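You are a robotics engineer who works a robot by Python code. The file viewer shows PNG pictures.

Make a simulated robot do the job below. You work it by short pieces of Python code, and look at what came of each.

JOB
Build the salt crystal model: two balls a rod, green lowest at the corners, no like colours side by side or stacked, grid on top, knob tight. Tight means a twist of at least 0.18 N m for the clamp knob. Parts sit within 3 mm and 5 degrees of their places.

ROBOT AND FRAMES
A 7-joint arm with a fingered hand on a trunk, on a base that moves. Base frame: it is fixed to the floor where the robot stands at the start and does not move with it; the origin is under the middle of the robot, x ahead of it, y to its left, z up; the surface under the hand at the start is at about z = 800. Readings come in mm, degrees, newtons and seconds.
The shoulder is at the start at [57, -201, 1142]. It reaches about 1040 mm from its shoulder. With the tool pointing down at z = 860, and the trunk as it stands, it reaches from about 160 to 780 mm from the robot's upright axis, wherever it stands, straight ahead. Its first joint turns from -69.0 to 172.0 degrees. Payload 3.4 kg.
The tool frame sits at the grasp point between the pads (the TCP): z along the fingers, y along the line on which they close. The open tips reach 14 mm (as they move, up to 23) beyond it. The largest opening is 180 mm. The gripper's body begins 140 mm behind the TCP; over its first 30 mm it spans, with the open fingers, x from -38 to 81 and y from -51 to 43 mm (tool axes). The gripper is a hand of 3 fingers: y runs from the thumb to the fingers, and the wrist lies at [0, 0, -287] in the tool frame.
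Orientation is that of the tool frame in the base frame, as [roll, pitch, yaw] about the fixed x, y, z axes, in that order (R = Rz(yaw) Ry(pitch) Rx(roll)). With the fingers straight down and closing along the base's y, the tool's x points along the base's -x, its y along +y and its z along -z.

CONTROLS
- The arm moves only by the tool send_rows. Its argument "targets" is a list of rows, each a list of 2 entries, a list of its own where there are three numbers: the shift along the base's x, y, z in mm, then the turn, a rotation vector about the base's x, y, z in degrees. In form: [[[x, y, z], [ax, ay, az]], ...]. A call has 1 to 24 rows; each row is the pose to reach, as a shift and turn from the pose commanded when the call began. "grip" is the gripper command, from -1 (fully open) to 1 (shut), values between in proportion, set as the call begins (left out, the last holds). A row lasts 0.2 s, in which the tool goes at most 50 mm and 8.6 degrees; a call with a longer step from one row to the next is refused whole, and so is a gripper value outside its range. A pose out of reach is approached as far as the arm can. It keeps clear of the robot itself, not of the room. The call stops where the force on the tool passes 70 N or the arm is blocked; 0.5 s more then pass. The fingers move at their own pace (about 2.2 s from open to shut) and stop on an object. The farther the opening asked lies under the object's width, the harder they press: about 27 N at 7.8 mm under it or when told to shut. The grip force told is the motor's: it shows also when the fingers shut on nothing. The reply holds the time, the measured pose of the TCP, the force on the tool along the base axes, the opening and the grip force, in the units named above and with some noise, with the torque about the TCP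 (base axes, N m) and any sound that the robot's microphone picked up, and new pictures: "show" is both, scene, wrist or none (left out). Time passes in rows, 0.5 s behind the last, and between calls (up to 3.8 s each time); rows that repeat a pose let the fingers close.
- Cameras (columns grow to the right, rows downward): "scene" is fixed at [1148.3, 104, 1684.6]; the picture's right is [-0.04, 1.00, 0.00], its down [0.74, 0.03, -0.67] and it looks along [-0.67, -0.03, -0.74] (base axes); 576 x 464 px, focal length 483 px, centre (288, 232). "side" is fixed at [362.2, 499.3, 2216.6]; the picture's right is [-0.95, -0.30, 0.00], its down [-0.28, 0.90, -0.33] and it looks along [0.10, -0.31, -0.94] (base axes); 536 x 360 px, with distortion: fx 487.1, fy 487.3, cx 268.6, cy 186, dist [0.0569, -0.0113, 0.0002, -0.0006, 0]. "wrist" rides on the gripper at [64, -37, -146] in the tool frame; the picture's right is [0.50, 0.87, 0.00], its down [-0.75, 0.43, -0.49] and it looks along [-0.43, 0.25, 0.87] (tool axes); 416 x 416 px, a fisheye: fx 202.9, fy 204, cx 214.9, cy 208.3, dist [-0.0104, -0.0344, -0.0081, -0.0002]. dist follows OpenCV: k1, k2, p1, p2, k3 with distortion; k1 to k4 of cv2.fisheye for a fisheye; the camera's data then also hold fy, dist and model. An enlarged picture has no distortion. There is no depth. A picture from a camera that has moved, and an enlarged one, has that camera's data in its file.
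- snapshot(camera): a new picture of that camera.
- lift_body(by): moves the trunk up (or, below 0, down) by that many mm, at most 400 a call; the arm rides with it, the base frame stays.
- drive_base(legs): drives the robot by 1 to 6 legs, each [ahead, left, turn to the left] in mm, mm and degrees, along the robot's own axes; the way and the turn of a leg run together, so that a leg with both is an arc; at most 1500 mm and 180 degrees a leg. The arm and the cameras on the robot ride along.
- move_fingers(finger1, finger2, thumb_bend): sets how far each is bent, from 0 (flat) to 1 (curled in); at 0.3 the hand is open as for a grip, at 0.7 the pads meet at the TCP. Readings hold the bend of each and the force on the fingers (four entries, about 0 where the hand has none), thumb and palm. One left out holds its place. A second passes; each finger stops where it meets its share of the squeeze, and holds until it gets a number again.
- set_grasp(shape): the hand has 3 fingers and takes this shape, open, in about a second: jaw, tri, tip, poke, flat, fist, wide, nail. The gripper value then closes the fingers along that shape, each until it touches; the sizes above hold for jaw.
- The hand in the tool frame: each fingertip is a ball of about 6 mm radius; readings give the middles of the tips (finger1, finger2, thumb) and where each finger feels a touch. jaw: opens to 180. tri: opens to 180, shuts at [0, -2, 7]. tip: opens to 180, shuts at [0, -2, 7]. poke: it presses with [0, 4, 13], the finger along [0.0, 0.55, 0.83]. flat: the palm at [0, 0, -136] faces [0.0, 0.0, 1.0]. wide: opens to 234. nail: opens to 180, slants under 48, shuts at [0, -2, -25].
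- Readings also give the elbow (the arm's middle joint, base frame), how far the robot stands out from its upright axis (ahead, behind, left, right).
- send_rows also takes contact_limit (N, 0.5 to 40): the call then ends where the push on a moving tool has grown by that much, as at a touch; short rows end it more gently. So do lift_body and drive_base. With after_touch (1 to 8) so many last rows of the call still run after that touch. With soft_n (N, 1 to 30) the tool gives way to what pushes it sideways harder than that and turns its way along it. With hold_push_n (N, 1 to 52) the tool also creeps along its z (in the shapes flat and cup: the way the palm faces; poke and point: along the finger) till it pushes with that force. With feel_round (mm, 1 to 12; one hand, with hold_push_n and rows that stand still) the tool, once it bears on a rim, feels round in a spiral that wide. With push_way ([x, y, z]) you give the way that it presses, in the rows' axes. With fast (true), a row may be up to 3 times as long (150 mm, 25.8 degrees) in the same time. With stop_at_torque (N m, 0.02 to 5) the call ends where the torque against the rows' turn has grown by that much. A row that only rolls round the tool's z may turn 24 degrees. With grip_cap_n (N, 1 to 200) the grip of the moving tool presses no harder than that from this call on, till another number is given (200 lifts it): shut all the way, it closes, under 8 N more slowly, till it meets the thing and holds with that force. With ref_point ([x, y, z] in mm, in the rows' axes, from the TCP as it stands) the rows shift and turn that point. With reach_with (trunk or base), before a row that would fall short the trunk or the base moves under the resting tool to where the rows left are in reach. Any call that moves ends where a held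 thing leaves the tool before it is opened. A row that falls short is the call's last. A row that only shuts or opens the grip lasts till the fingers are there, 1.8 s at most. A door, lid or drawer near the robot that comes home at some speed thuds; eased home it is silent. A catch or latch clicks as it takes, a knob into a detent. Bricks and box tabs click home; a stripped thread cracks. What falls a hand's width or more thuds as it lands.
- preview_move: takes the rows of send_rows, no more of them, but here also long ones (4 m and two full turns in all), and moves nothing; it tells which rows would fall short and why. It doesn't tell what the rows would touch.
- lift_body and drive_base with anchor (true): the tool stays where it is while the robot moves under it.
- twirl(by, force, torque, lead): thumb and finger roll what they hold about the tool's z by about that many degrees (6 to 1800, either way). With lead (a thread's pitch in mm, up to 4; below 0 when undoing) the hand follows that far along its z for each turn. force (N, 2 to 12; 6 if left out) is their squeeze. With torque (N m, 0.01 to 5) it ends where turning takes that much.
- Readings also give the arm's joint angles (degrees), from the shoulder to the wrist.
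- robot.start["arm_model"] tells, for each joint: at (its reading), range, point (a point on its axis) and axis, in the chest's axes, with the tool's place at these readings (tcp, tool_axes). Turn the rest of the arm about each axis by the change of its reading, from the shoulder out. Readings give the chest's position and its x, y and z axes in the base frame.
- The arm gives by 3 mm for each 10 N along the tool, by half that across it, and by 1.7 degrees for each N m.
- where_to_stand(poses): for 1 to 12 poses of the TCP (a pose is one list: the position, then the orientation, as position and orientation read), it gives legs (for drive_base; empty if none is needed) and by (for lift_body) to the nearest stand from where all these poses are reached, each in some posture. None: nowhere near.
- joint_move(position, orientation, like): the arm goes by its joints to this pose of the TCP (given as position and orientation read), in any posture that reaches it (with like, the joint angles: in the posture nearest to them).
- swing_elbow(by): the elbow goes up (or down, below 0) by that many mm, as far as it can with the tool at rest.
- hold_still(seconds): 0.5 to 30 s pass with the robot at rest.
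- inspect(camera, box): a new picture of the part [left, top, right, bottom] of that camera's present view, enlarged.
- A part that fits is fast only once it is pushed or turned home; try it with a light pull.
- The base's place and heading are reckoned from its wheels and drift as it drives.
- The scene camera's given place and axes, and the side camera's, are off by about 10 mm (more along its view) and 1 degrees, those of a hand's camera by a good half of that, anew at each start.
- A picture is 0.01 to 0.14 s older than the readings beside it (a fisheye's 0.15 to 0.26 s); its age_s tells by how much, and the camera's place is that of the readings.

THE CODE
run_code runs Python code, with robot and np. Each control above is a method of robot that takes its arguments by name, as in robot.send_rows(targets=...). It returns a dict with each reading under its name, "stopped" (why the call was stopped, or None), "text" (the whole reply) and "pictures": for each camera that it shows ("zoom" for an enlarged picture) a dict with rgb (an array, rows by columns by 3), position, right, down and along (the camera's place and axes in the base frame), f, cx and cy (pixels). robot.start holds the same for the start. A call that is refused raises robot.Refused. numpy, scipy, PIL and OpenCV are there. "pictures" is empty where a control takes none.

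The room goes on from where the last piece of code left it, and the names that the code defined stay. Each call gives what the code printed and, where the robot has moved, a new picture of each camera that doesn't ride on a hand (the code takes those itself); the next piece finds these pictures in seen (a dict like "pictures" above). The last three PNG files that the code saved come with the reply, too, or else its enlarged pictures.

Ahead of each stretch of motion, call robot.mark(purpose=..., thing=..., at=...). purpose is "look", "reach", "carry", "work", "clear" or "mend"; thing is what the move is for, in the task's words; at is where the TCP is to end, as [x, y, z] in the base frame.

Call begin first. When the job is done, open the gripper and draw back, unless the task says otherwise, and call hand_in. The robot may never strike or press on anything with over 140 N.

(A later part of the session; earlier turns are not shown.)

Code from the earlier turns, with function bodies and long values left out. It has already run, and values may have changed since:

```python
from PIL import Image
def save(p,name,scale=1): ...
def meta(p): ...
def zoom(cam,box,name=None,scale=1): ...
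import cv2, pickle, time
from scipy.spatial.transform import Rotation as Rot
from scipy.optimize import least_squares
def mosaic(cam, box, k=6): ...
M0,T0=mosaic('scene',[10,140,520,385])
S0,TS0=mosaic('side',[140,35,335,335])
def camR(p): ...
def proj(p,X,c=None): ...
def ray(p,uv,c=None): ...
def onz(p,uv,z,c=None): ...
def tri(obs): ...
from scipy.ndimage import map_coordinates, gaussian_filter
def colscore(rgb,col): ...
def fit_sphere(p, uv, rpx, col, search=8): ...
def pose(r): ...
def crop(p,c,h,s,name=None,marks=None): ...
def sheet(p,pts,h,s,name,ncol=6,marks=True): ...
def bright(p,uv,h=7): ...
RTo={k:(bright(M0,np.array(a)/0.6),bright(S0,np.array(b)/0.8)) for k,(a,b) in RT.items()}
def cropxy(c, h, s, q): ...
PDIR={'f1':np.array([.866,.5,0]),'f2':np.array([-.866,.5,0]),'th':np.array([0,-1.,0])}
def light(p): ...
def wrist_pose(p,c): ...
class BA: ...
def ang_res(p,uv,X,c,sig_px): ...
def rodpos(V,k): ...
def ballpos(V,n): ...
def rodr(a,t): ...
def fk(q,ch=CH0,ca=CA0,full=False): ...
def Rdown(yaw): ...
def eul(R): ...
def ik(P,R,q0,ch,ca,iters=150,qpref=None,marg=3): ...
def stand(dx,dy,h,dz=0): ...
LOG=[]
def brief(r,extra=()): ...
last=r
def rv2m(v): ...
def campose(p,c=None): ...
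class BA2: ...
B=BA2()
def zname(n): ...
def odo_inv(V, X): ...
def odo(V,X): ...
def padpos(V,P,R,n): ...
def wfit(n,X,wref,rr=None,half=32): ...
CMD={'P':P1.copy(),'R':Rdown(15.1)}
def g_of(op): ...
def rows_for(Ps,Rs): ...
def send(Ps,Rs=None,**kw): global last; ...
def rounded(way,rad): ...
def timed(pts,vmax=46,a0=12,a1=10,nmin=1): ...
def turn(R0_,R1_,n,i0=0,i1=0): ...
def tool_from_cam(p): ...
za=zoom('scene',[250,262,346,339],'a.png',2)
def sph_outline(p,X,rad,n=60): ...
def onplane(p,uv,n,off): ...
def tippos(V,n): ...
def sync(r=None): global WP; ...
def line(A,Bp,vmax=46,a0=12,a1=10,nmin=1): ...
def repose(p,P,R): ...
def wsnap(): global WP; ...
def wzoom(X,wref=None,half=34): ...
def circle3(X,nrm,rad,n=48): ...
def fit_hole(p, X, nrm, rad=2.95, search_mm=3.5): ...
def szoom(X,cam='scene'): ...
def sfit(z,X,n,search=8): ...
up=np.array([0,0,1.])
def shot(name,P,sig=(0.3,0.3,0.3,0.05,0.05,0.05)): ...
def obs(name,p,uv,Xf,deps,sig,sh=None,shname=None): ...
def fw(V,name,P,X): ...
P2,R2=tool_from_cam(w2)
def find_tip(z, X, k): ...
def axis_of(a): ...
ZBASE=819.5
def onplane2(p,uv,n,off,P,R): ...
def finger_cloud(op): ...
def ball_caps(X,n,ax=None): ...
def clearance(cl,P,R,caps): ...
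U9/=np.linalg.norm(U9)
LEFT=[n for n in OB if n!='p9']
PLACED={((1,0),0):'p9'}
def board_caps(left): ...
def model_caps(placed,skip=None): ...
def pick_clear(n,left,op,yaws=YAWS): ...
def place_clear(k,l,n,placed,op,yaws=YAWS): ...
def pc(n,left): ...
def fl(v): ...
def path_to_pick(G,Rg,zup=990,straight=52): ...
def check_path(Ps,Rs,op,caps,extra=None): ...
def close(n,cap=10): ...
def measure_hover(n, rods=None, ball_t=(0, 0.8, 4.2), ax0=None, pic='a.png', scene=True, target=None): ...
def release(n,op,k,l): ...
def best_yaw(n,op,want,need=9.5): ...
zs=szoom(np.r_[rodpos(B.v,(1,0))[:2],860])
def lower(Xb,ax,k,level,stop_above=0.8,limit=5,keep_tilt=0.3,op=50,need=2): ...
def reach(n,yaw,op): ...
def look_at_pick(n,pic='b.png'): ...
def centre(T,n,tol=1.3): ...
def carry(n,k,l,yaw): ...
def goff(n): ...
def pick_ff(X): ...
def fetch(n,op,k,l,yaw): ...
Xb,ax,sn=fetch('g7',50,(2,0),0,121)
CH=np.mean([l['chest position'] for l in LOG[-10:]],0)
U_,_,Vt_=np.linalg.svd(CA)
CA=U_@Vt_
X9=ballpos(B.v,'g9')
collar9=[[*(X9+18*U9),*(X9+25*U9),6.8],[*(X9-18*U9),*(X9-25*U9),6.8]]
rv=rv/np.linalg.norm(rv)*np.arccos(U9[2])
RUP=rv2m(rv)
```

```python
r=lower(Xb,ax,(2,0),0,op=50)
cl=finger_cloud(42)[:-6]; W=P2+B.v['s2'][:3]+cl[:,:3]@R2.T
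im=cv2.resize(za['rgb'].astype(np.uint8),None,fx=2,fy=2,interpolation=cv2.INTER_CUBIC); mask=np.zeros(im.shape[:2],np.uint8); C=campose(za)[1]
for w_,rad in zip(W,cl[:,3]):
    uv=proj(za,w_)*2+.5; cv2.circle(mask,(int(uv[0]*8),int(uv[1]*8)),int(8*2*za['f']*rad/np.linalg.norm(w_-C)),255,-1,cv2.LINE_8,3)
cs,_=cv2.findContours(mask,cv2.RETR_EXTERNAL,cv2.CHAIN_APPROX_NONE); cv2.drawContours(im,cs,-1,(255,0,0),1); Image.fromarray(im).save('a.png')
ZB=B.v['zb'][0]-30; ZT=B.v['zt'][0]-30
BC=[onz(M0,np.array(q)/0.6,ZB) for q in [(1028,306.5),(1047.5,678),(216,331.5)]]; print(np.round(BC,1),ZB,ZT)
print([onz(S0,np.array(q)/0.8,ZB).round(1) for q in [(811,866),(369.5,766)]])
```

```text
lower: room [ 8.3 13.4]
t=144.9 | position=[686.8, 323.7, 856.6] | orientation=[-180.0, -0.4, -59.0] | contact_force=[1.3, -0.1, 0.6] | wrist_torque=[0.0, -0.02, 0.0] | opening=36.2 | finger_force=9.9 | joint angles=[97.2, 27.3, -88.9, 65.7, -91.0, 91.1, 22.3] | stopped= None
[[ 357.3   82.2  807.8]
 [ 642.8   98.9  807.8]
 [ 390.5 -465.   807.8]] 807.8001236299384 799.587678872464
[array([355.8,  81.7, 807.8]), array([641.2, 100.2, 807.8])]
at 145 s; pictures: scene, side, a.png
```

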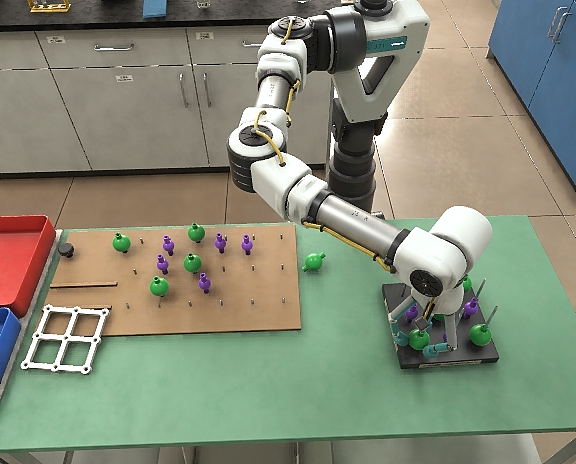

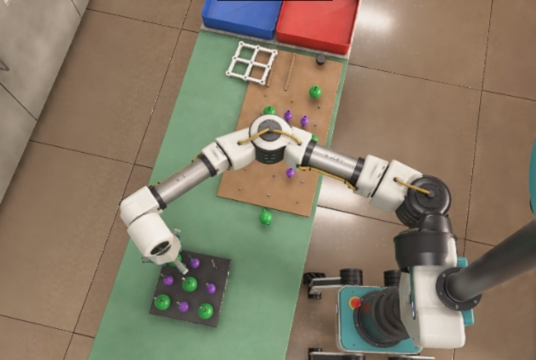

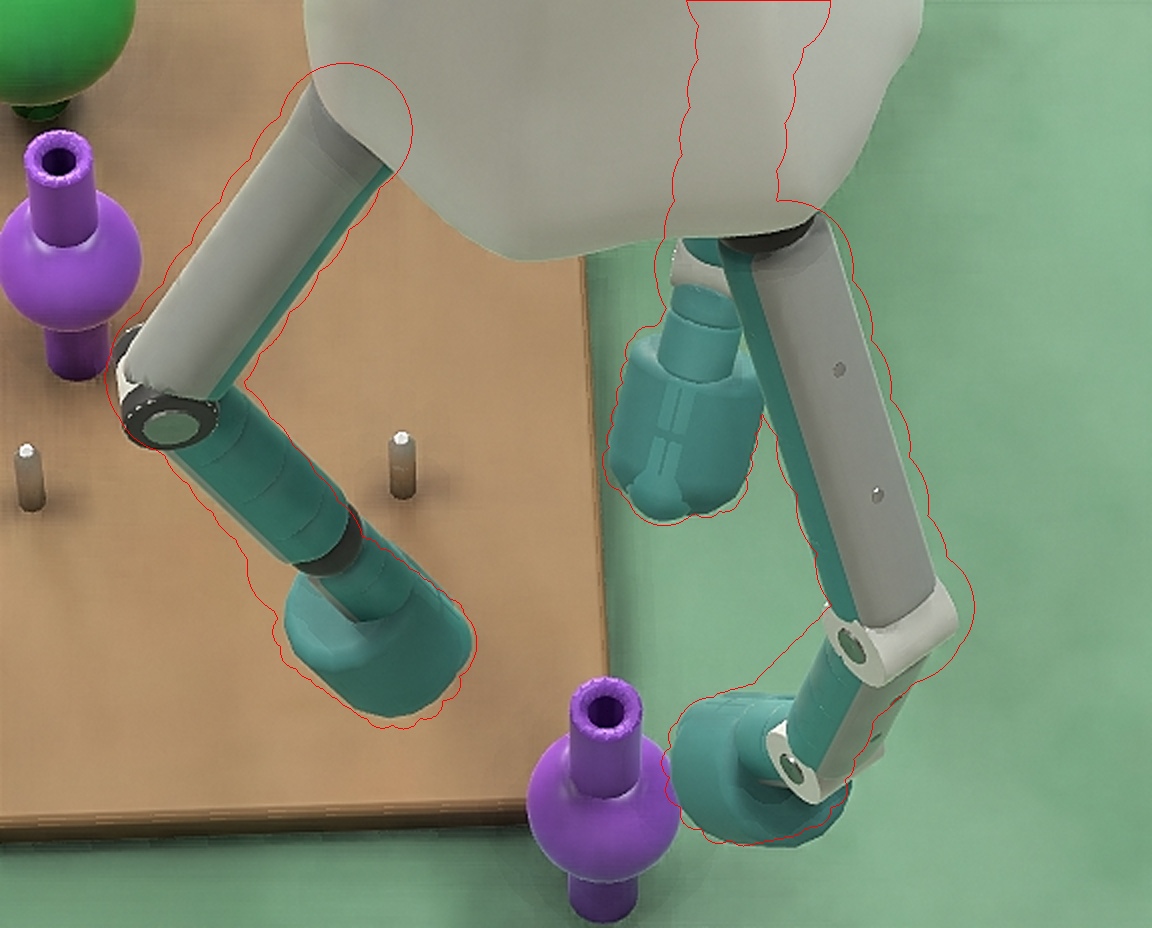

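```python
def finger_cloud(op):
    t=op/2+6 if op>=30 else op/2+4
    f=lambda v: np.interp(t,[8,15.8,27.4,50,96],v); out=[]
    for n,d in PDIR.items():
        PIP=np.array([f([56,60.5,66,73.5,78]),f([-72,-74,-76.5,-79,-80.5])])
        if n=='th': DIP=np.array([f([26,34,44.5,61,88]),f([-21,-23,-26,-28,-28])]); ph=np.radians(f([33,31,28,18,-10]))
        else: DIP=np.array([f([37,43.5,52.5,68,93]),f([-20,-22,-25.5,-29,-31])]); ph=np.radians(f([47,43,37.5,26,-5]))
        tip=np.array([t,7.]); a=np.array([np.sin(ph),-np.cos(ph)]); o=np.array([np.cos(ph),np.sin(ph)]); L=[]
        for s in np.linspace(0,1,9): L.append([*(np.array([38,-132])*(1-s)+PIP*s),0,9])
        for s in np.linspace(0,1,9): L.append([*(PIP*(1-s)+DIP*s),0,8])
        for lat in [-3,3]: L+= [[*PIP,lat,8.3],[*DIP,lat*.8,7.3]]
        for s in np.linspace(0,1,6): L.append([*(DIP*(1-s)+tip*s),0,6.2])
        for s in np.linspace(0.5,19.5,6):
            for an in np.linspace(0,2*np.pi,16,endpoint=False): L.append([*(tip+a*s+o*(6+9.3*np.cos(an))),9.3*np.sin(an),2.8])
        L=np.array(L); nn=np.cross([0,0,1],d); out.append(np.c_[L[:,0,None]*d+L[:,2,None]*nn+L[:,1,None]*np.array([0,0,1]),L[:,3]])
    out.append(np.array([[0,0,-180,45],[64,-37,-158,24],[35,-20,-165,20]]+[[*(d*25+[0,0,-160])[:3],24] for d in PDIR.values()]))
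    return np.vstack(out)
def overlay(z,P,R,op,name,s=2):
    cl=finger_cloud(op)[:-6]; W=P+cl[:,:3]@R.T
    im=cv2.resize(z['rgb'].astype(np.uint8),None,fx=s,fy=s,interpolation=cv2.INTER_CUBIC); mask=np.zeros(im.shape[:2],np.uint8); C=campose(z)[1]
    for w_,rad in zip(W,cl[:,3]):
        uv=proj(z,w_)*s+.5; cv2.circle(mask,(int(uv[0]*8),int(uv[1]*8)),int(8*s*z['f']*rad/np.linalg.norm(w_-C)),255,-1,cv2.LINE_8,3)
    cs,_=cv2.findContours(mask,cv2.RETR_LIST,cv2.CHAIN_APPROX_NONE); cv2.drawContours(im,cs,-1,(255,0,0),1); Image.fromarray(im).save(name)
overlay(za,P2+B.v['s2'][:3],R2,42.5,'a.png'); overlay(szoom(CMD['P']+[0,0,25]),CMD['P'],CMD['R'],34.5,'b.png')
EY=(BC[0]-BC[2])/np.linalg.norm(BC[0]-BC[2]); EX=np.array([EY[1],-EY[0],0]); print(EX,(BC[1]-BC[0])@EX,(BC[0]-BC[2])@EY)
def floor_clear(cl,P,R):
    W=P+cl[:,:3]@R.T; a=(W-BC[0])@EX; b=(W-BC[0])@EY
    dx=np.maximum(np.maximum(-a,a-286),0); dy=np.maximum(np.maximum(b-0.5,-548-b),0); dz=W[:,2]-ZB
    db=np.where((dx>0)|(dy>0),np.sqrt(dx**2+dy**2+np.maximum(dz,0)**2),dz)
    return float(min((db-cl[:,3]).min(),(W[:,2]-ZT-cl[:,3]).min()))
collar9=[[*(X9+s*U9+4.5*e),*(X9+1.55*s*U9+4.5*e),1.6] for s in (18.4,-18.4) for e in (circle3(np.zeros(3),U9,1,10))]
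clo={o:finger_cloud(o) for o in (37,44,50)}; res=[]
for y in [0,3,6,48,51,54,57,60]:
  for tx in [-6,-3,0,3]:
    for ty in [-6,-3,0,3,6]:
      for h in [6,7.5]:
        R=rv2m(np.radians([tx,ty,0]))@Rdown(y); G=X9-R@[0,0,h]
        a=min([clearance(clo[37],G,R,collar9)]+[clearance(clo[50],G+[0,0,dz],R,collar9) for dz in (0,7,14,22)]); b=min(floor_clear(c,G,R) for c in clo.values())
        res.append((round(min(a,b),1),round(a,1),round(b,1),y,tx,ty,h))
res.sort(reverse=True); print(res[:12]); print([x for x in res if x[4]==0 and x[5]==0])
```

```text
[0.99816668 0.06052496 0.        ] 285.9819369444897 548.1381267060693
[(4.8, 4.8, 5.0, 48, -6, -6, 7.5), (4.7, 5.3, 4.7, 51, -6, -6, 7.5), (4.7, 4.7, 5.8, 3, -6, 0, 7.5), (4.7, 4.7, 5.0, 51, -3, -6, 7.5), (4.6, 4.6, 4.6, 6, -6, -3, 7.5), (4.5, 4.5, 5.6, 6, -6, 0, 7.5), (4.4, 4.7, 4.4, 51, -6, -3, 7.5), (4.4, 4.7, 4.4, 3, -6, -3, 7.5), (4.3, 4.3, 4.5, 54, -6, -6, 7.5), (4.2, 4.2, 6.2, 51, -3, -3, 7.5), (4.2, 4.2, 4.8, 48, -3, -6, 7.5), (4.2, 4.2, 4.5, 48, -6, -3, 7.5)]
[(3.5, 3.5, 4.8, 54, 0, 0, 7.5), (3.1, 3.1, 5.7, 57, 0, 0, 7.5), (3.1, 3.1, 4.7, 57, 0, 0, 6), (3.1, 3.1, 3.8, 51, 0, 0, 7.5), (2.5, 2.5, 3.6, 54, 0, 0, 6), (2.4, 2.4, 3.1, 48, 0, 0, 7.5), (2.2, 2.2, 6.9, 60, 0, 0, 7.5), (2.2, 2.2, 5.9, 60, 0, 0, 6), (2.0, 2.0, 2.6, 51, 0, 0, 6), (1.9, 3.5, 1.9, 0, 0, 0, 7.5), (1.9, 3.1, 1.9, 3, 0, 0, 7.5), (1.9, 2.7, 1.9, 6, 0, 0, 7.5), (1.5, 1.5, 1.8, 48, 0, 0, 6), (0.4, 2.8, 0.4, 0, 0, 0, 6), (0.4, 2.2, 0.4, 3, 0, 0, 6), (0.4, 1.6, 0.4, 6, 0, 0, 6)]
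at 145 s; pictures: a.png, b.png
```

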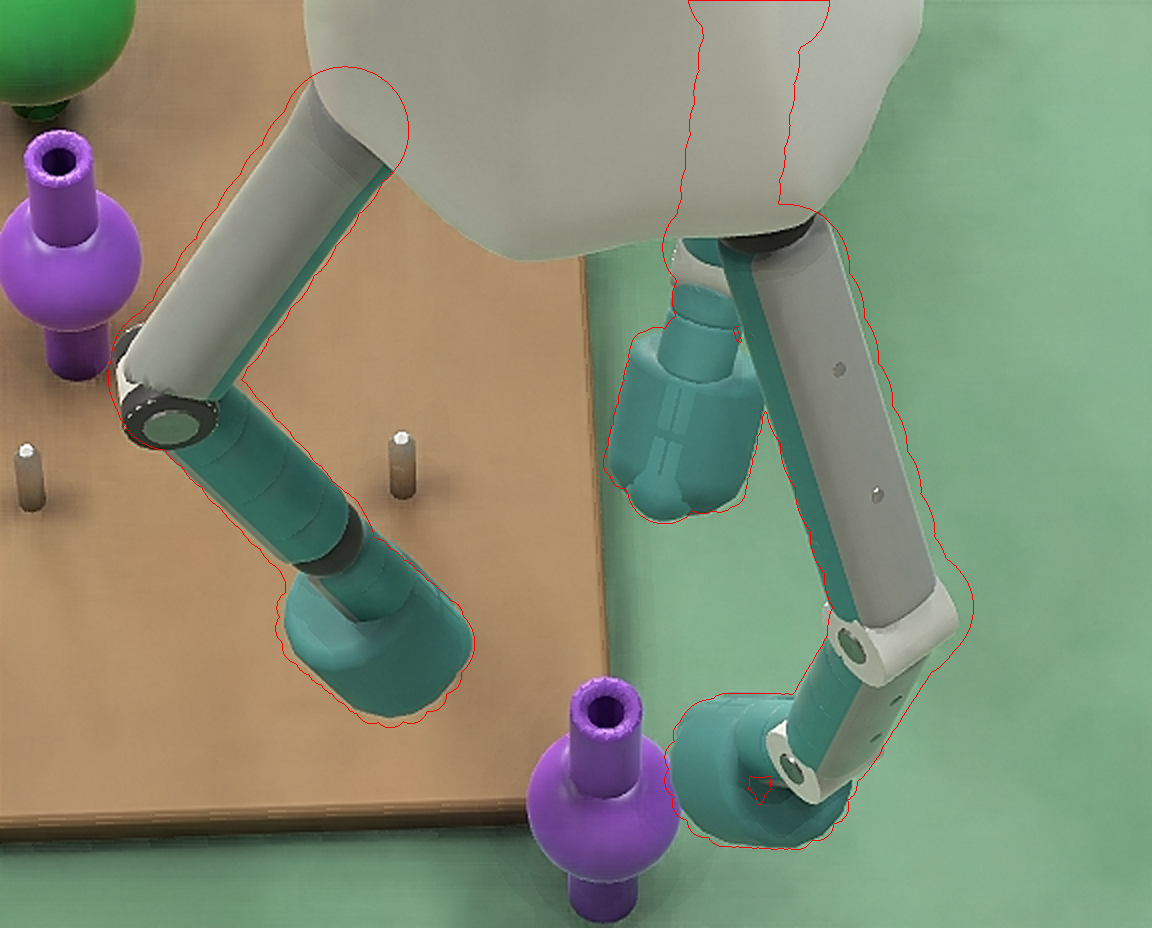

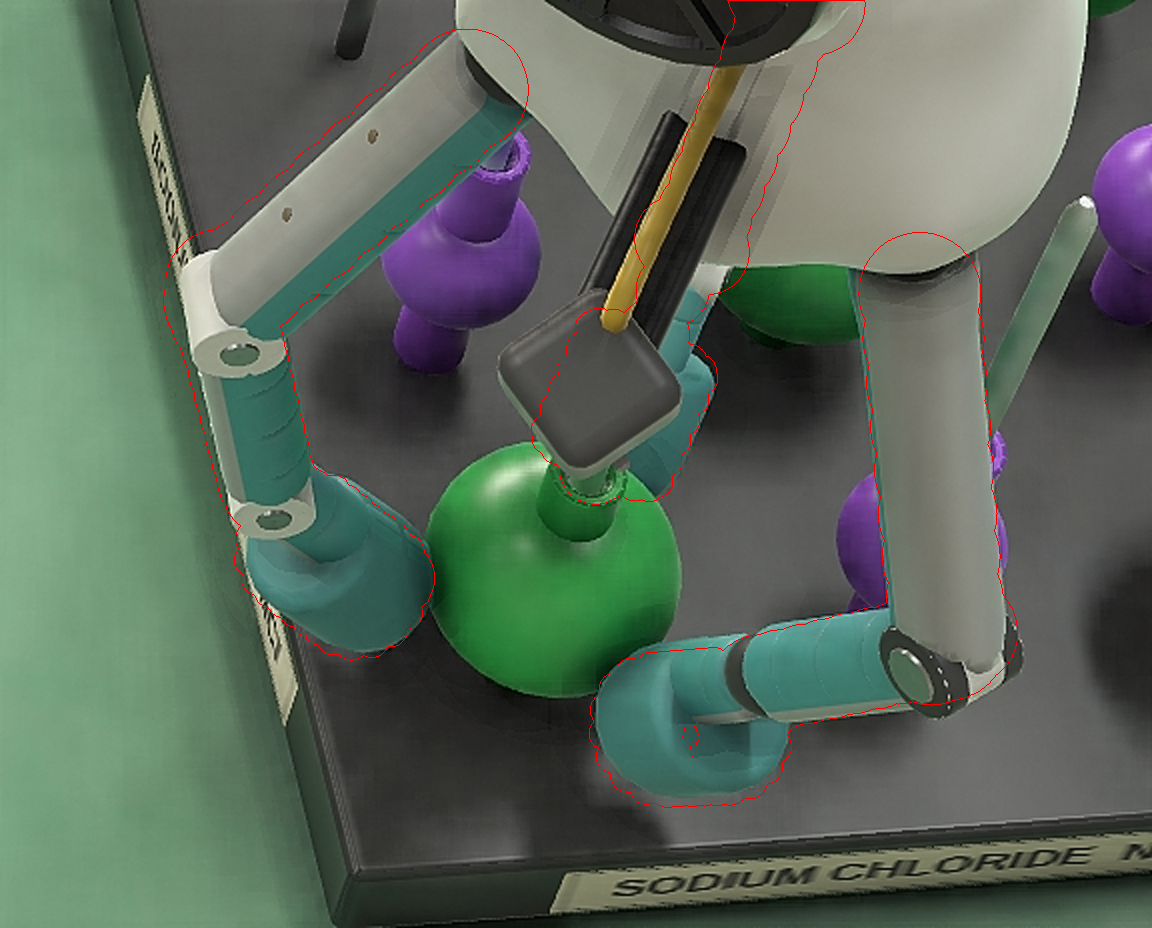

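```python
release('g7',50,(2,0),0)
R9=rv2m(np.radians([-3,-3,0]))@Rdown(53); G9=X9-R9@[0,0,7]
Ps,Rs=path_to_pick(G9,R9)
c=check_path(Ps,Rs,50,[q for q in model_caps(PLACED)+board_caps([m for m in LEFT if m!='g9']) if np.hypot(q[0]-CMD['P'][0],q[1]-CMD['P'][1])>5]+collar9); print(len(Ps),c.min(),c.argmin()/4-2)
Ps=Ps[:-1]+[Ps[-1]+(Ps[-2]-Ps[-1])*0.3,Ps[-1]]; Rs=Rs+[Rs[-1]]
pv=robot.preview_move(targets=rows_for(Ps,Rs)); print(pv['text'])
assert c.min()>2
robot.mark(purpose='reach',thing='green ball lying on its side',at=fl(G9))
r=send(Ps,Rs); brief(r)
T=look_at_pick('g9'); zs=szoom(X9+[0,0,15]); save(zs,'a.png',1.8)
```

```text
released g7 (2, 0) 0 47.9 [-0.1, 0.4, 0.0] [0.1, 0.0, 0.0, 0.1, 0.1, 0.0]
15 4.335820569354568 12.5
every row is in reach
fingertips at the last pose, as now bent (base frame): [[451.0, 114.0, 818.0], [483.0, 157.0, 818.0], [504.0, 107.0, 820.0]]
Traceback (most recent call last):
  File "code47", line 10, in <module>
    r=send(Ps,Rs); brief(r)
  File "code18", line 10, in send
    r=robot.send_rows(targets=rows_for(Ps,Rs),**kw); last=r
Refused: row 7 steps farther than a row can; nothing moved
at 147 s; pictures: scene, side
```

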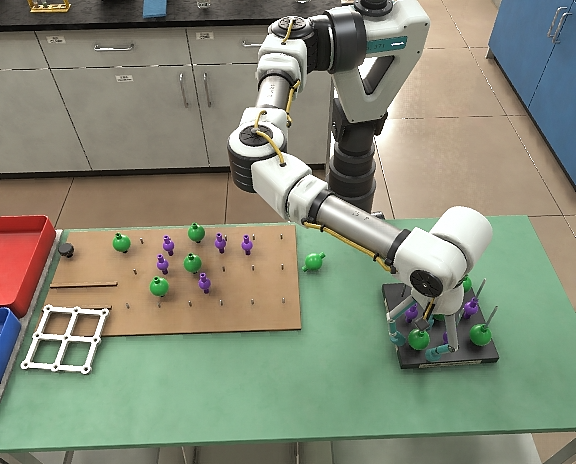

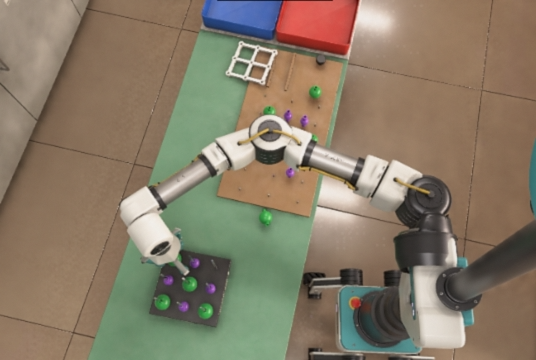

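```python
def maxturn(Rs):
    RR=[CMD['R']]+list(Rs); return max(np.degrees(np.linalg.norm(Rot.from_matrix(b@a.T).as_rotvec())) for a,b in zip(RR[:-1],RR[1:]))
def path_to_pick(G,Rg,zup=990,straight=52):
    P=CMD['P']; top=zup+35; d=G[:2]-P[:2]; L=np.linalg.norm(d); zc=G[2]+straight+55
    mid=np.r_[P[:2]+d/L*min(170,L*0.45),top]
    pts=rounded([P,[P[0],P[1],top],mid,[G[0],G[1],zc],G],np.array([(35,80),(70,90),(90,55)]))
    for v in np.arange(49.3,15,-2):
        Ps=timed(pts,v,15,10); i0=sum(1 for q in Ps if q[2]<zup and np.linalg.norm(q[:2]-P[:2])<1); i1=sum(1 for q in Ps if q[2]<G[2]+straight+10)
        Rs=turn(CMD['R'],Rg,len(Ps),i0+1,i1)
        if maxturn(Rs)<8.4: break
    return Ps,Rs
Ps,Rs=path_to_pick(G9,R9)
c=check_path(Ps,Rs,49,[q for q in model_caps(PLACED)+board_caps([m for m in LEFT if m!='g9']) if np.hypot(q[0]-CMD['P'][0],q[1]-CMD['P'][1])>5]+collar9); print(len(Ps),c.min(),c.argmin()/4-2,maxturn(Rs))
assert c.min()>2
robot.mark(purpose='reach',thing='green ball lying on its side',at=fl(G9))
r=send(Ps,Rs); brief(r)
T=look_at_pick('g9'); zs=szoom(X9+[0,0,15]); save(zs,'a.png',1.8)
```

```text
21 3.9339550642136816 18.5 7.566624617010064
t=151.2 | position=[478.4, 127.2, 825.2] | orientation=[-175.6, -0.6, -127.0] | contact_force=[0.6, -0.2, 0.8] | wrist_torque=[0.03, 0.01, 0.0] | opening=47.5 | finger_force=0.0 | joint angles=[97.6, 65.3, -94.0, 122.5, -96.0, 88.9, 109.3] | stopped= None
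  at pick: in tool [-0.02 -0.08  7.01] world off [ 0.07 -0.03] range err -0.62 n 66
at 151 s; pictures: scene, side, b.png, a.png
```

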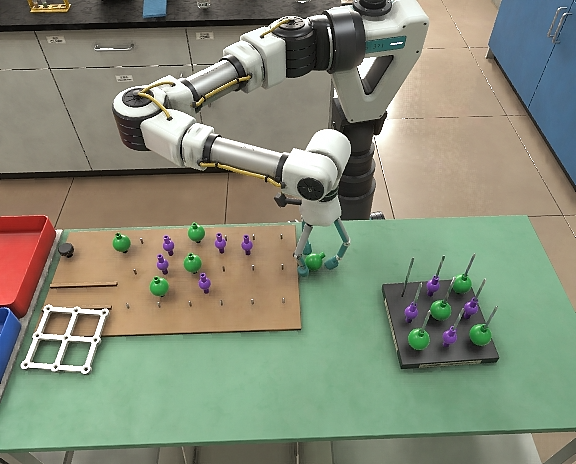

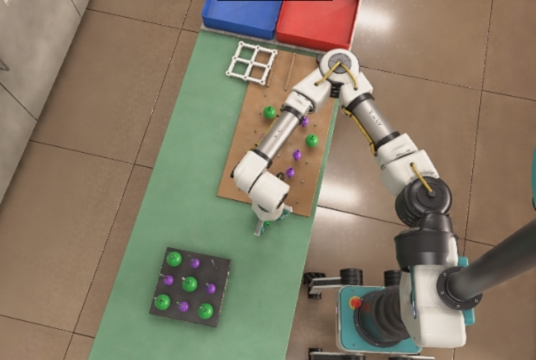

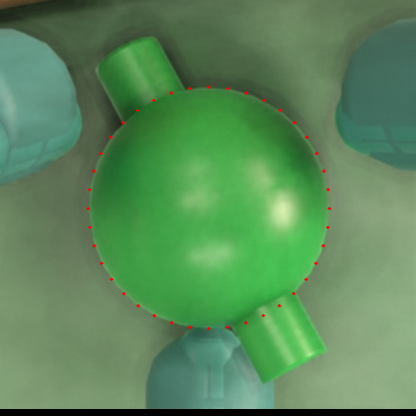

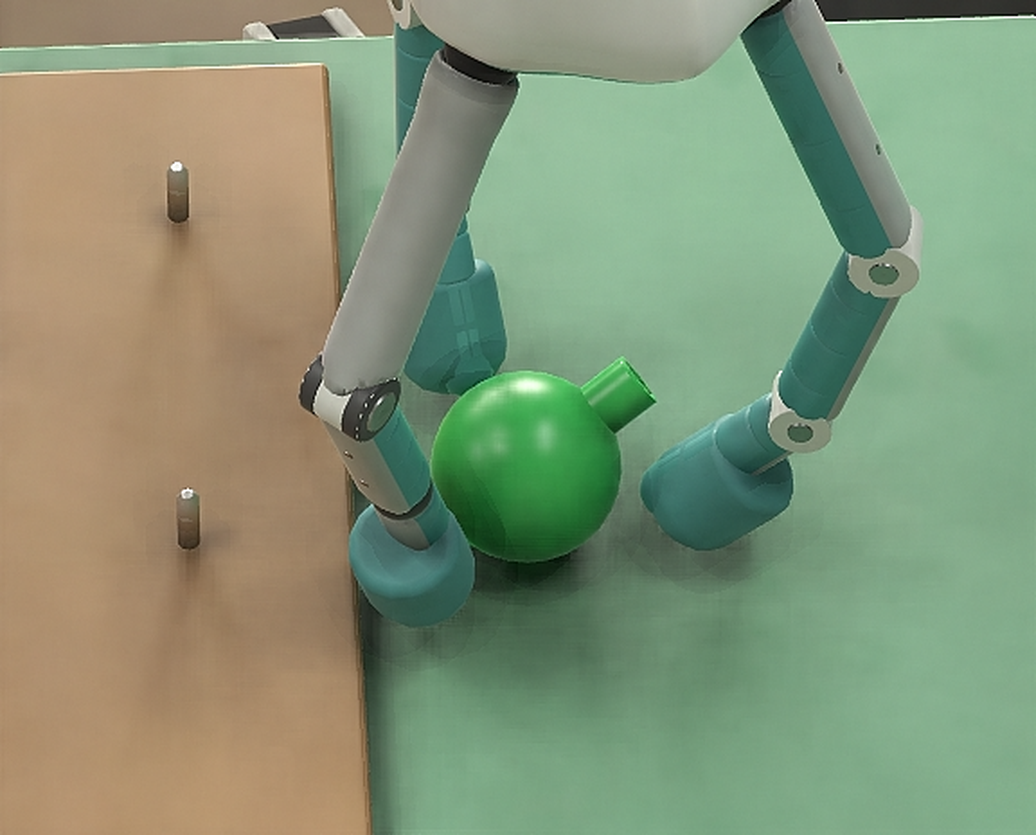

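```python
close('g9',12)
def collar_contour(C,X,ax,rr):
    # outline points of both collars as (along, angle) on the cylinder, with a small step outward
    e1=np.cross(ax,X-C); e1/=np.linalg.norm(e1); e2=np.cross(ax,e1); out=[]
    for sg in (1,-1):
        for s in np.arange(np.sqrt(rr*rr-36)+1,29.2,1.0):
            for sd in (1,-1): out.append((sg*s,sd*e1,sd*e1))
        E=X+sg*30*ax; v=(C-E)/np.linalg.norm(C-E); facing=sg*ax@v
        for a in np.linspace(0,2*np.pi,24,endpoint=False):
            rdir=np.cos(a)*e1+np.sin(a)*e2
            if (rdir@v)*facing<-1e-3 and abs(np.sin(a))>0.2: out.append((sg*30,rdir,sg*ax*abs(np.sin(a))+e1*np.cos(a)))
    return out
def fit_collars(pics,X,ax,rr,Wf,sigX=0.3,srs=(2.0,1.0,0.6)):
    X0=X.copy()
    for sr in srs:
        data=[]
        for p in pics:
            C=campose(p)[1]; ch=[gaussian_filter(p['rgb'][...,i].astype(np.float32),0.8) for i in range(3)]
            for s,rd,od in collar_contour(C,X,ax,rr):
                Y=X+s*ax+5.97*rd; d=Y-C; L=np.linalg.norm(d); d/=L
                if np.linalg.norm(np.cross(X-C,d))<rr+0.8: continue
                t=np.clip((Wf[:,:3]-C)@d,0,L)
                if (np.linalg.norm(Wf[:,:3]-C-t[:,None]*d,axis=1)-Wf[:,3]).min()<0.5: continue
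                uv=proj(p,Y); o=od-d*(od@d); o/=np.linalg.norm(o); nv=proj(p,Y+o)-uv; ppm=np.linalg.norm(nv); nv/=ppm
                ss=np.linspace(-sr,sr,41)*ppm; q=uv+ss[:,None]*nv
                if q.min()<2 or (q>=np.array(p['rgb'].shape[1::-1])-2).any(): continue
                g=np.sqrt(sum(np.gradient(map_coordinates(c_,[q[:,1],q[:,0]],order=3))**2 for c_ in ch)); i=np.argmax(g)
                if 0<i<40: data.append((p,s,rd,q[i],nv,ppm))
        e1=np.cross(ax,[1,0,0]); e1/=np.linalg.norm(e1); e2=np.cross(ax,e1)
        def res(x):
            dR=rv2m(np.radians(x[3]*e1+x[4]*e2))
            return np.r_[[(proj(p,X+x[:3]+dR@(s*ax+5.97*rd))-q)@nv/ppm/0.2 for p,s,rd,q,nv,ppm in data],(X+x[:3]-X0)/sigX*3]
        so=least_squares(res,np.zeros(5),loss='cauchy',f_scale=1.0); X=X+so.x[:3]; ax=rv2m(np.radians(so.x[3]*e1+so.x[4]*e2))@ax
    sd=np.sqrt(np.diag(np.linalg.inv(so.jac.T@so.jac)))
    print('collar points',[sum(1 for d in data if d[0] is p) for p in pics],'good',int((abs(so.fun[:-3])<1.2).sum()),'sd',sd.round(2))
    return X,ax
def ball_marks(p,X,ax,rr): return np.vstack([sph_outline(p,X,rr,36),proj(p,circle3(X-30*ax,ax,6,16)),proj(p,circle3(X+30*ax,ax,6,16))])
def measure_side(n,X,ax,pic='a.png',sh=None):
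    rr=20; P,R=CMD['P'],CMD['R']; z,f=wfit(n,X,WP,half=52); zs=szoom(X); fs=sfit(zs,X,n,5)
    if sh is not None:
        Pn=P+B.v[sh][:3]; Rn=rv2m(np.radians(B.v[sh][3:]+B.v['crot']))@R; z=repose(z,Pn,Rn)
    Xc,e=tri([(z,f[0]),(zs,fs[0])]); print('middle',Xc.round(2),np.round(e,2),f[2],fs[2],'by size',(campose(z)[1]+ray(z,f[0])[1][0]*B.v['reff'][0]/np.sin(f[1])).round(2))
    cl=finger_cloud(37)[:-6]; Wf=np.c_[P+cl[:,:3]@R.T,cl[:,3]]
    Xc,ax=fit_collars([z,zs],Xc,ax,rr,Wf)
    Image.fromarray(np.hstack([crop(z,f[0],200,1.5,marks=ball_marks(z,Xc,ax,rr)),crop(zs,proj(zs,Xc),150,2,marks=np.vstack([ball_marks(zs,Xc,ax,rr)]+[proj(zs,rodpos(B.v,k)) for k in RTo]))])).save(pic)
    print('in tool',(R.T@(Xc-P)).round(2),'axis',ax.round(3)); return Xc,ax
wsnap(); Xc,ax9=measure_side('g9',X9+[0,0,1.5],U9); print(np.degrees(np.arccos(ax9@U9)))
```

```text
closed 34.0 [7.8, 8.0, 0.0, 0.0, 8.4, 0.0] [[20.4, 11.6, 6.4], [-21.4, 13.0, 6.7], [-0.3, -21.9, 6.7]]
middle [478.34 128.14 819.98] [0.18 0.18] 69 63 by size [478.04 127.41 822.01]
collar points [47, 27] good 58 sd [0.05 0.07 0.1  0.09 0.29]
in tool [-0.86  1.9   5.77] axis [-0.417  0.804  0.424]
4.5875483924620895
at 153 s; pictures: scene, side, a.png
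```

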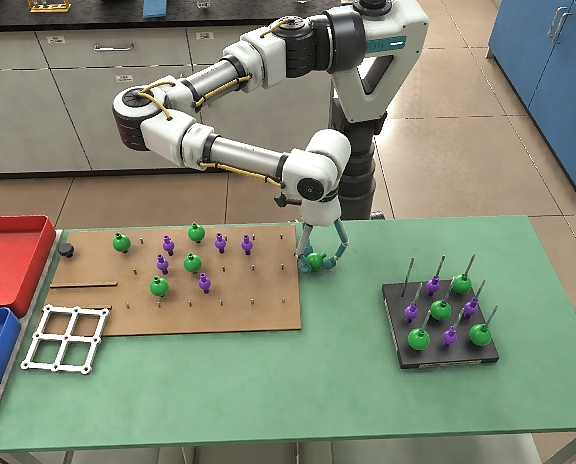

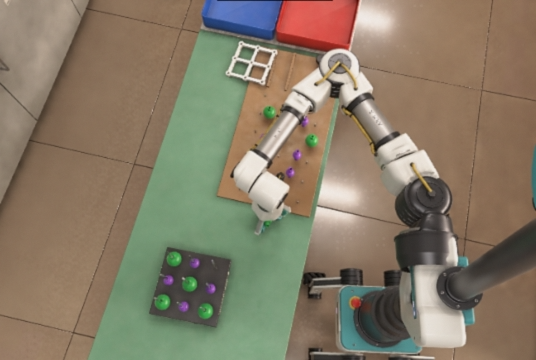

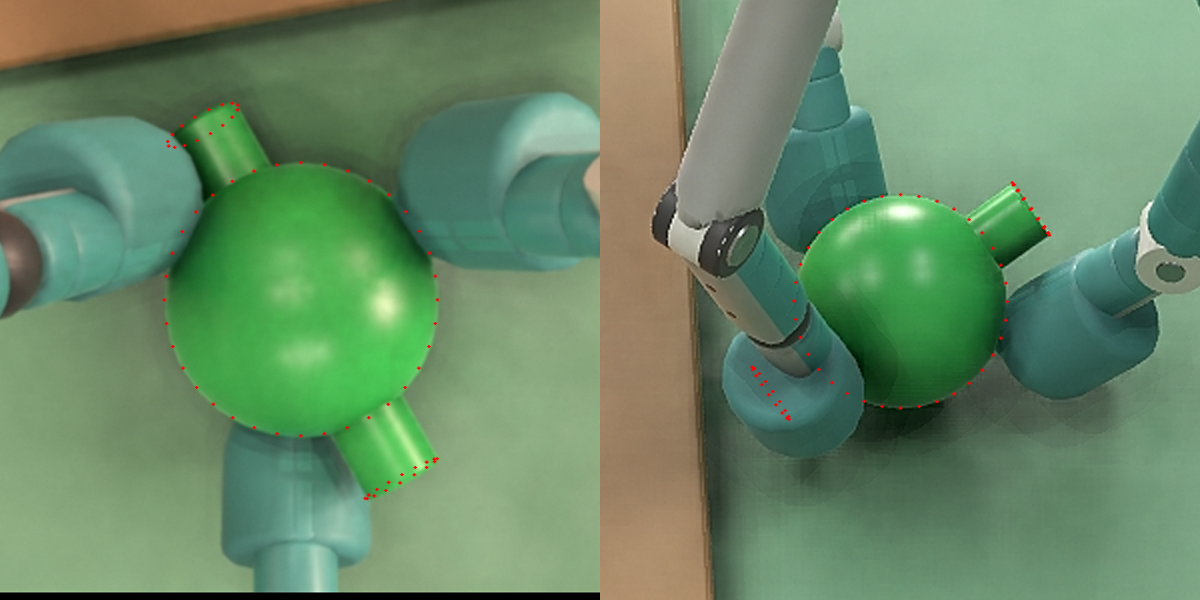

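```python
T9=CMD['R'].T@(Xc-CMD['P']); A9=CMD['R'].T@ax9
def upright(R,ax):
    rv=np.cross(ax,up); return rv2m(rv/np.linalg.norm(rv)*np.arccos(ax@up))@R
Ru=upright(CMD['R'],ax9); az0=np.degrees(np.arctan2(Ru[1,2],Ru[0,2])); print('points',az0,np.degrees(np.arcsin(Ru[2,2])))
rod=rodpos(B.v,(0,0)); caps=model_caps(PLACED,(0,0)); own=[[*rod[:2],ZBASE,*rod[:2],rod[2],2.7]]+ball_caps(np.r_[rod[:2],ZBASE+30],'g')
def plate_clear(cl,P,R):
    W=P+cl[:,:3]@R.T; a=np.radians(B.v['rods'][2]); L=(W[:,:2]-B.v['rods'][:2])@np.array([[np.cos(a),-np.sin(a)],[np.sin(a),np.cos(a)]])
    d=np.maximum(abs(L)-96,0); return float((np.sqrt((d**2).sum(1)+np.maximum(W[:,2]-ZBASE,0)**2)-cl[:,3]).min())
for az in [80,90,100,110,az0]:
    Rp=rodr([0,0,1],np.radians(az-az0))@Ru; H=np.r_[rod[:2],rod[2]+30+15]-Rp@T9; Gs=np.r_[rod[:2],ZBASE+30.8]-Rp@T9
    c=min(clearance(finger_cloud(o),H+(Gs-H)*t,Rp,caps) for t in np.linspace(0,1,11) for o in (37,56))
    out=[round(min(clearance(finger_cloud(o),Gs+d*s,Rp,own+caps) for s in np.arange(0,80,4)),1) for o in (52,60) for d in (-Rp[:,2],up)]
    print(round(az),'room',round(c,1),'plate',round(plate_clear(finger_cloud(60),Gs,Rp),1),'floor',round(floor_clear(finger_cloud(60),Gs,Rp),1),'out (back,up)x(52,60)',out)
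az=97; Rp=rodr([0,0,1],np.radians(az-az0))@Ru; H=np.r_[rod[:2],rod[2]+30+15]-Rp@T9; P=CMD['P']
pts=rounded([P,P+[0,0,120],np.r_[H[:2]+(P[:2]-H[:2])*0.35,H[2]+8],H+[0,0,8],H],np.array([(80,70),(50,40),(30,8)]))
for v in np.arange(49,10,-1.):
    Ps=timed(pts,v,12,9); Rs=turn(CMD['R'],Rp,len(Ps),2,1)
    if maxturn(Rs)<7.5: break
ballcl=np.array([[*T9,20]]+[[*(T9+s*A9),6.5] for s in (-25,25,-18,18)])
c=check_path(Ps,Rs,37,model_caps(PLACED)+board_caps([m for m in LEFT if m!='g9']),ballcl); print(len(Ps),c.min(),c.argmin()/4-2,[round(floor_clear(finger_cloud(37),p_,r_)) for p_,r_ in zip(Ps,Rs)])
Gs=np.r_[rod[:2],ZBASE+30.8]-Rp@T9
print(robot.preview_move(targets=rows_for(Ps+[(H+Gs)/2,Gs],Rs+[Rp,Rp]))['text'])
```

```text
points 115.92198199249579 -29.101516268882545
80 room 15.2 plate -6.0 floor 2.6 out (back,up)x(52,60) [4.7, -6.3, 8.3, -3.7]
90 room 17.3 plate -6.0 floor 2.6 out (back,up)x(52,60) [4.7, -6.3, 8.3, -3.7]
100 room 16.1 plate -6.0 floor 2.6 out (back,up)x(52,60) [4.7, -6.3, 8.3, -3.7]
110 room 14.1 plate -6.0 floor 2.6 out (back,up)x(52,60) [4.7, -6.3, 8.3, -3.7]
116 room 11.3 plate -6.0 floor 2.6 out (back,up)x(52,60) [4.7, -6.3, 8.3, -3.7]
13 12.800000000000114 12.0 [13, 32, 58, 87, 115, 138, 150, 160, 167, 169, 166, 163, 159]
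every row is in reach
fingertips at the last pose, as now bent (base frame): [[544.0, 311.0, 850.0], [579.0, 324.0, 866.0], [578.0, 305.0, 832.0]]
at 153 s; pictures: scene, side
```

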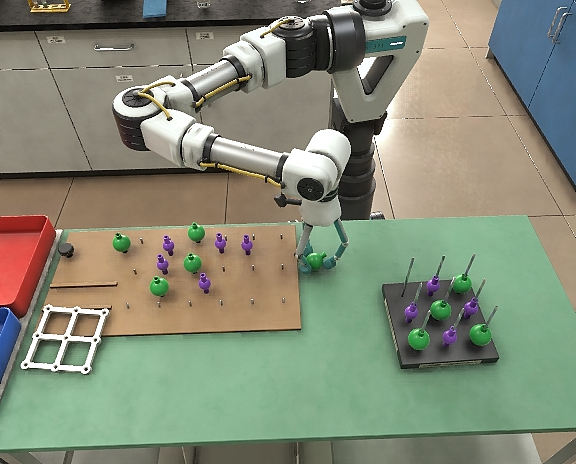

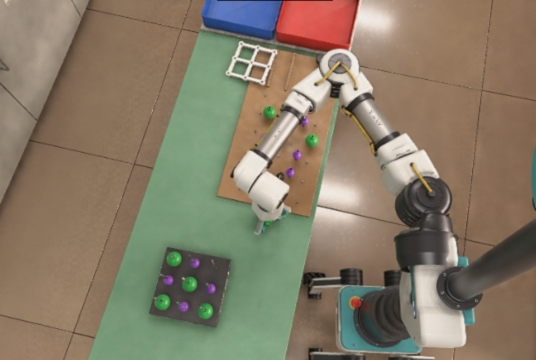

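```python
for hgt in [10,12,14,16]:
    Gs=np.r_[rod[:2],ZBASE+30+hgt]-Rp@T9
    print(hgt,[(o,round(plate_clear(finger_cloud(o),Gs,Rp),1),round(min(clearance(finger_cloud(o),Gs-Rp[:,2]*s,Rp,own+caps) for s in np.arange(0,80,3)),1)) for o in (37,54,60,66)])
robot.mark(purpose='carry',thing='green ball lying on its side',at=fl(np.r_[rod[:2],ZBASE+44]-Rp@T9))
r=send(Ps,Rs); brief(r,['fingertips','finger forces','elbow']); assert r['stopped'] is None
LEFT.remove('g9')
wsnap(); save(WP,'b.png',2)
Xc,ax9=measure_side('g9',CMD['P']+CMD['R']@T9,up.copy()); print('tilt',np.degrees(ax9[:2]).round(2),'bore - rod',(Xc-30*ax9-rod).round(2))
```

```text
10 [(37, 0.8, -7.0), (54, -2.8, 1.3), (60, -2.8, 4.2), (66, -2.8, 7.2)]
12 [(37, 2.8, -8.2), (54, -2.8, -0.0), (60, -2.8, 2.9), (66, -2.8, 5.9)]
14 [(37, 4.8, -9.2), (54, -1.8, -1.2), (60, -2.8, 1.7), (66, -2.8, 4.6)]
16 [(37, 6.8, -10.0), (54, 0.2, -2.3), (60, -2.1, 0.5), (66, -2.8, 3.4)]
t=155.6 | position=[568.5, 307.4, 999.2] | orientation=[121.9, 22.5, -159.6] | contact_force=[-1.1, 0.2, -0.8] | wrist_torque=[0.02, -0.01, 0.02] | opening=33.5 | finger_force=8.7 | joint angles=[84.0, 67.5, -80.9, 102.3, -41.9, 52.7, 86.1] | fingertips=[[20.4, 11.6, 6.4], [-21.6, 12.3, 6.6], [-0.3, -21.9, 6.7]] | finger forces=[7.8, 8.7, 0.0, 0.1, 7.5, 0.0] | elbow=[368.2, -214.1, 1105.9] | stopped= None
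middle [568.01 312.27 997.74] [0.32 0.32] 59 58 by size [568.2  311.93 997.55]
collar points [48, 7] good 45 sd [0.05 0.09 0.07 0.12 0.42]
in tool [-1.03  1.71  5.27] axis [0.014 0.015 1.   ]
tilt [0.8  0.87] bore - rod [-0.12 -0.91 15.16]
at 156 s; pictures: scene, side, b.png, a.png
```

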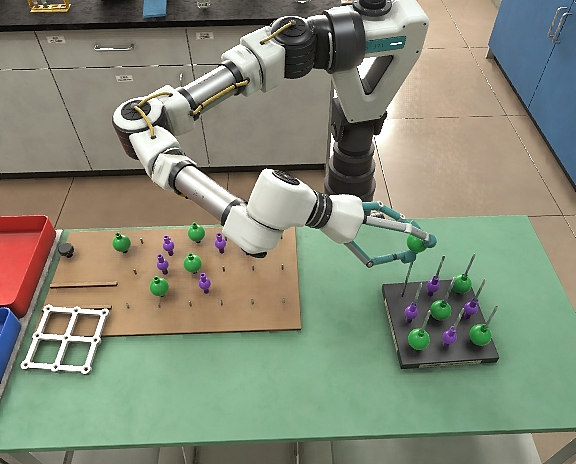

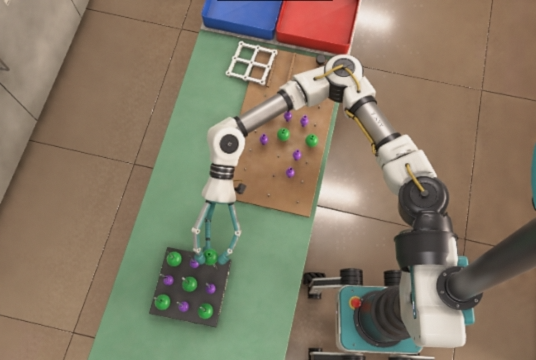

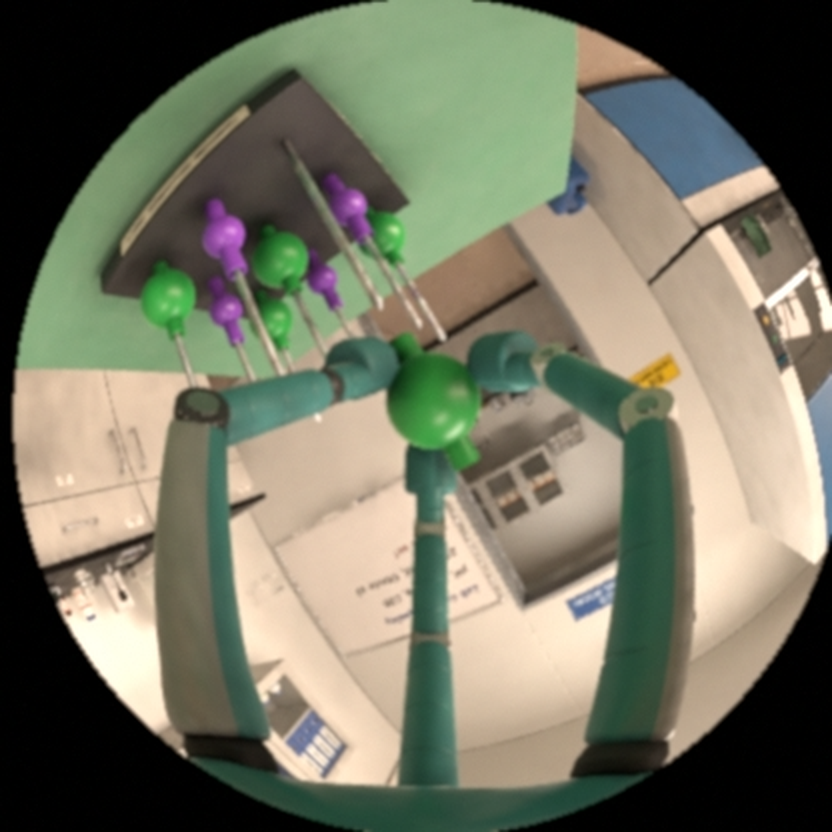

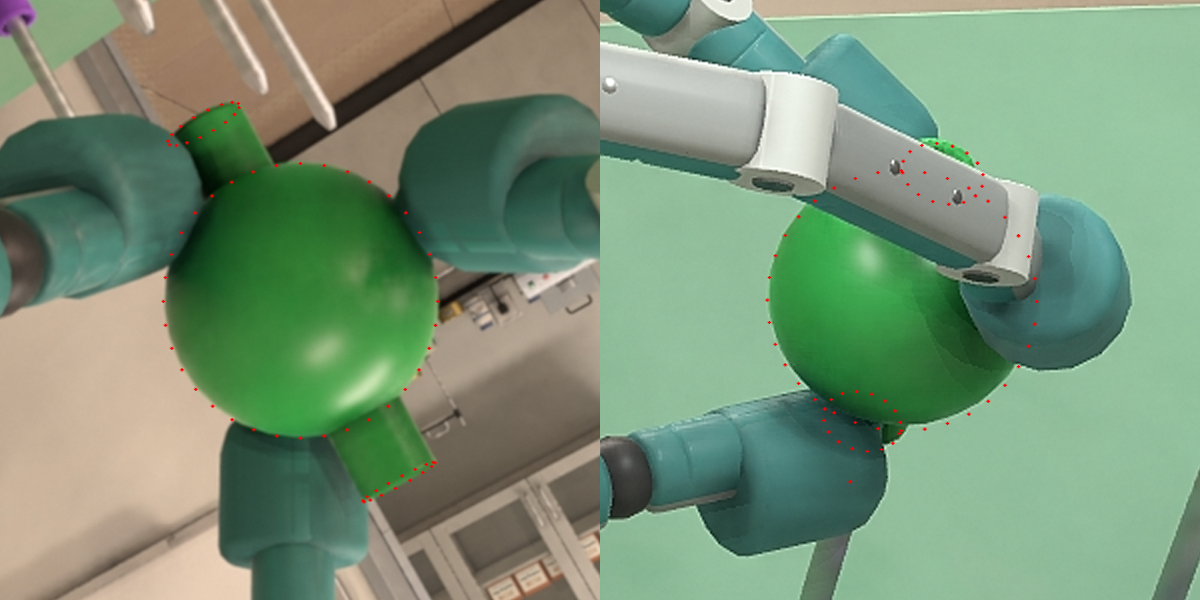

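```python
zd=szoom(Xc,'side'); zs=szoom(Xc); fd=sfit(zd,Xc,'g9',5); fs=sfit(zs,Xc,'g9',5); hd=fit_hole(zd,Xc+28.9*ax9,ax9); print(fd,hd)
Xc2,e=tri([(zd,fd[0]),(zs,fs[0])]); print('middle by fixed cameras',Xc2.round(2),e,'vs',Xc.round(2))
C,d=ray(zd,hd[0]); d=d[0]; b_=(Xc2-C)@d; t=b_-np.sqrt(28.9**2-(np.linalg.norm(Xc2-C)**2-b_**2)); axs=(C+t*d-Xc2)/28.9; print('tilt by side',np.degrees(axs[:2]).round(2))
zw=wzoom(rod+[0,0,10],WP,36)
Image.fromarray(np.hstack([crop(zd,fd[0],80,3.75,marks=ball_marks(zd,Xc2,axs,20)),crop(zw,[208,208],200,1.5,marks=np.vstack([proj(zw,rod),proj(zw,rod-[0,0,15]),proj(zw,rod-[0,0,30]),proj(zw,circle3(Xc2-30*axs,axs,6,16))]))])).save('a.png')
```

```text
(array([269.25749119, 183.83037513]), np.float64(0.01589132631723483), 68) (array([262.16281806, 168.12174514]), np.float64(2.980252305640046), 1.173764705657959)
middle by fixed cameras [568.54 312.31 998.71] [0.2450812879212251, 0.24508128792111514] vs [568.45 312.27 997.56]
tilt by side [ 0.5  -1.33]
at 156 s; pictures: a.png
```

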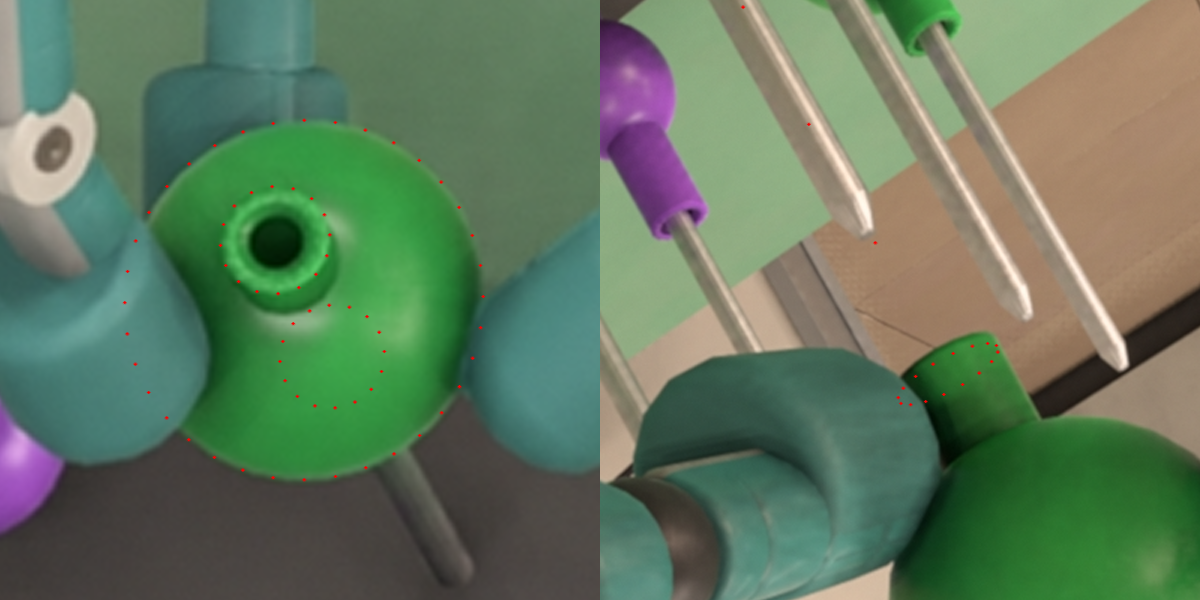

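```python
ax9=axis_of([0.65,-1.1]); Xb=np.array([568.5,312.3,998.7])
r=lower(Xb,ax9,(0,0),0,stop_above=18.5,op=54,keep_tilt=0.1)
print(plate_clear(finger_cloud(54),CMD['P'],CMD['R']),floor_clear(finger_cloud(54),CMD['P'],CMD['R']))
zs=szoom(CMD['P']); save(zs,'a.png',1.6); wsnap(); save(WP,'b.png',2)
```

```text
lower: room [17.5 24.2]
t=161.3 | position=[569.7, 308.2, 869.1] | orientation=[123.1, 22.8, -159.1] | contact_force=[-0.8, -1.6, -0.9] | wrist_torque=[0.02, 0.0, 0.0] | opening=33.9 | finger_force=8.6 | joint angles=[70.6, 65.4, -82.8, 99.2, -42.2, 45.3, 72.5] | stopped= None
1.8677443003418377 21.780065427877798
at 161 s; pictures: scene, side, a.png, b.png
```

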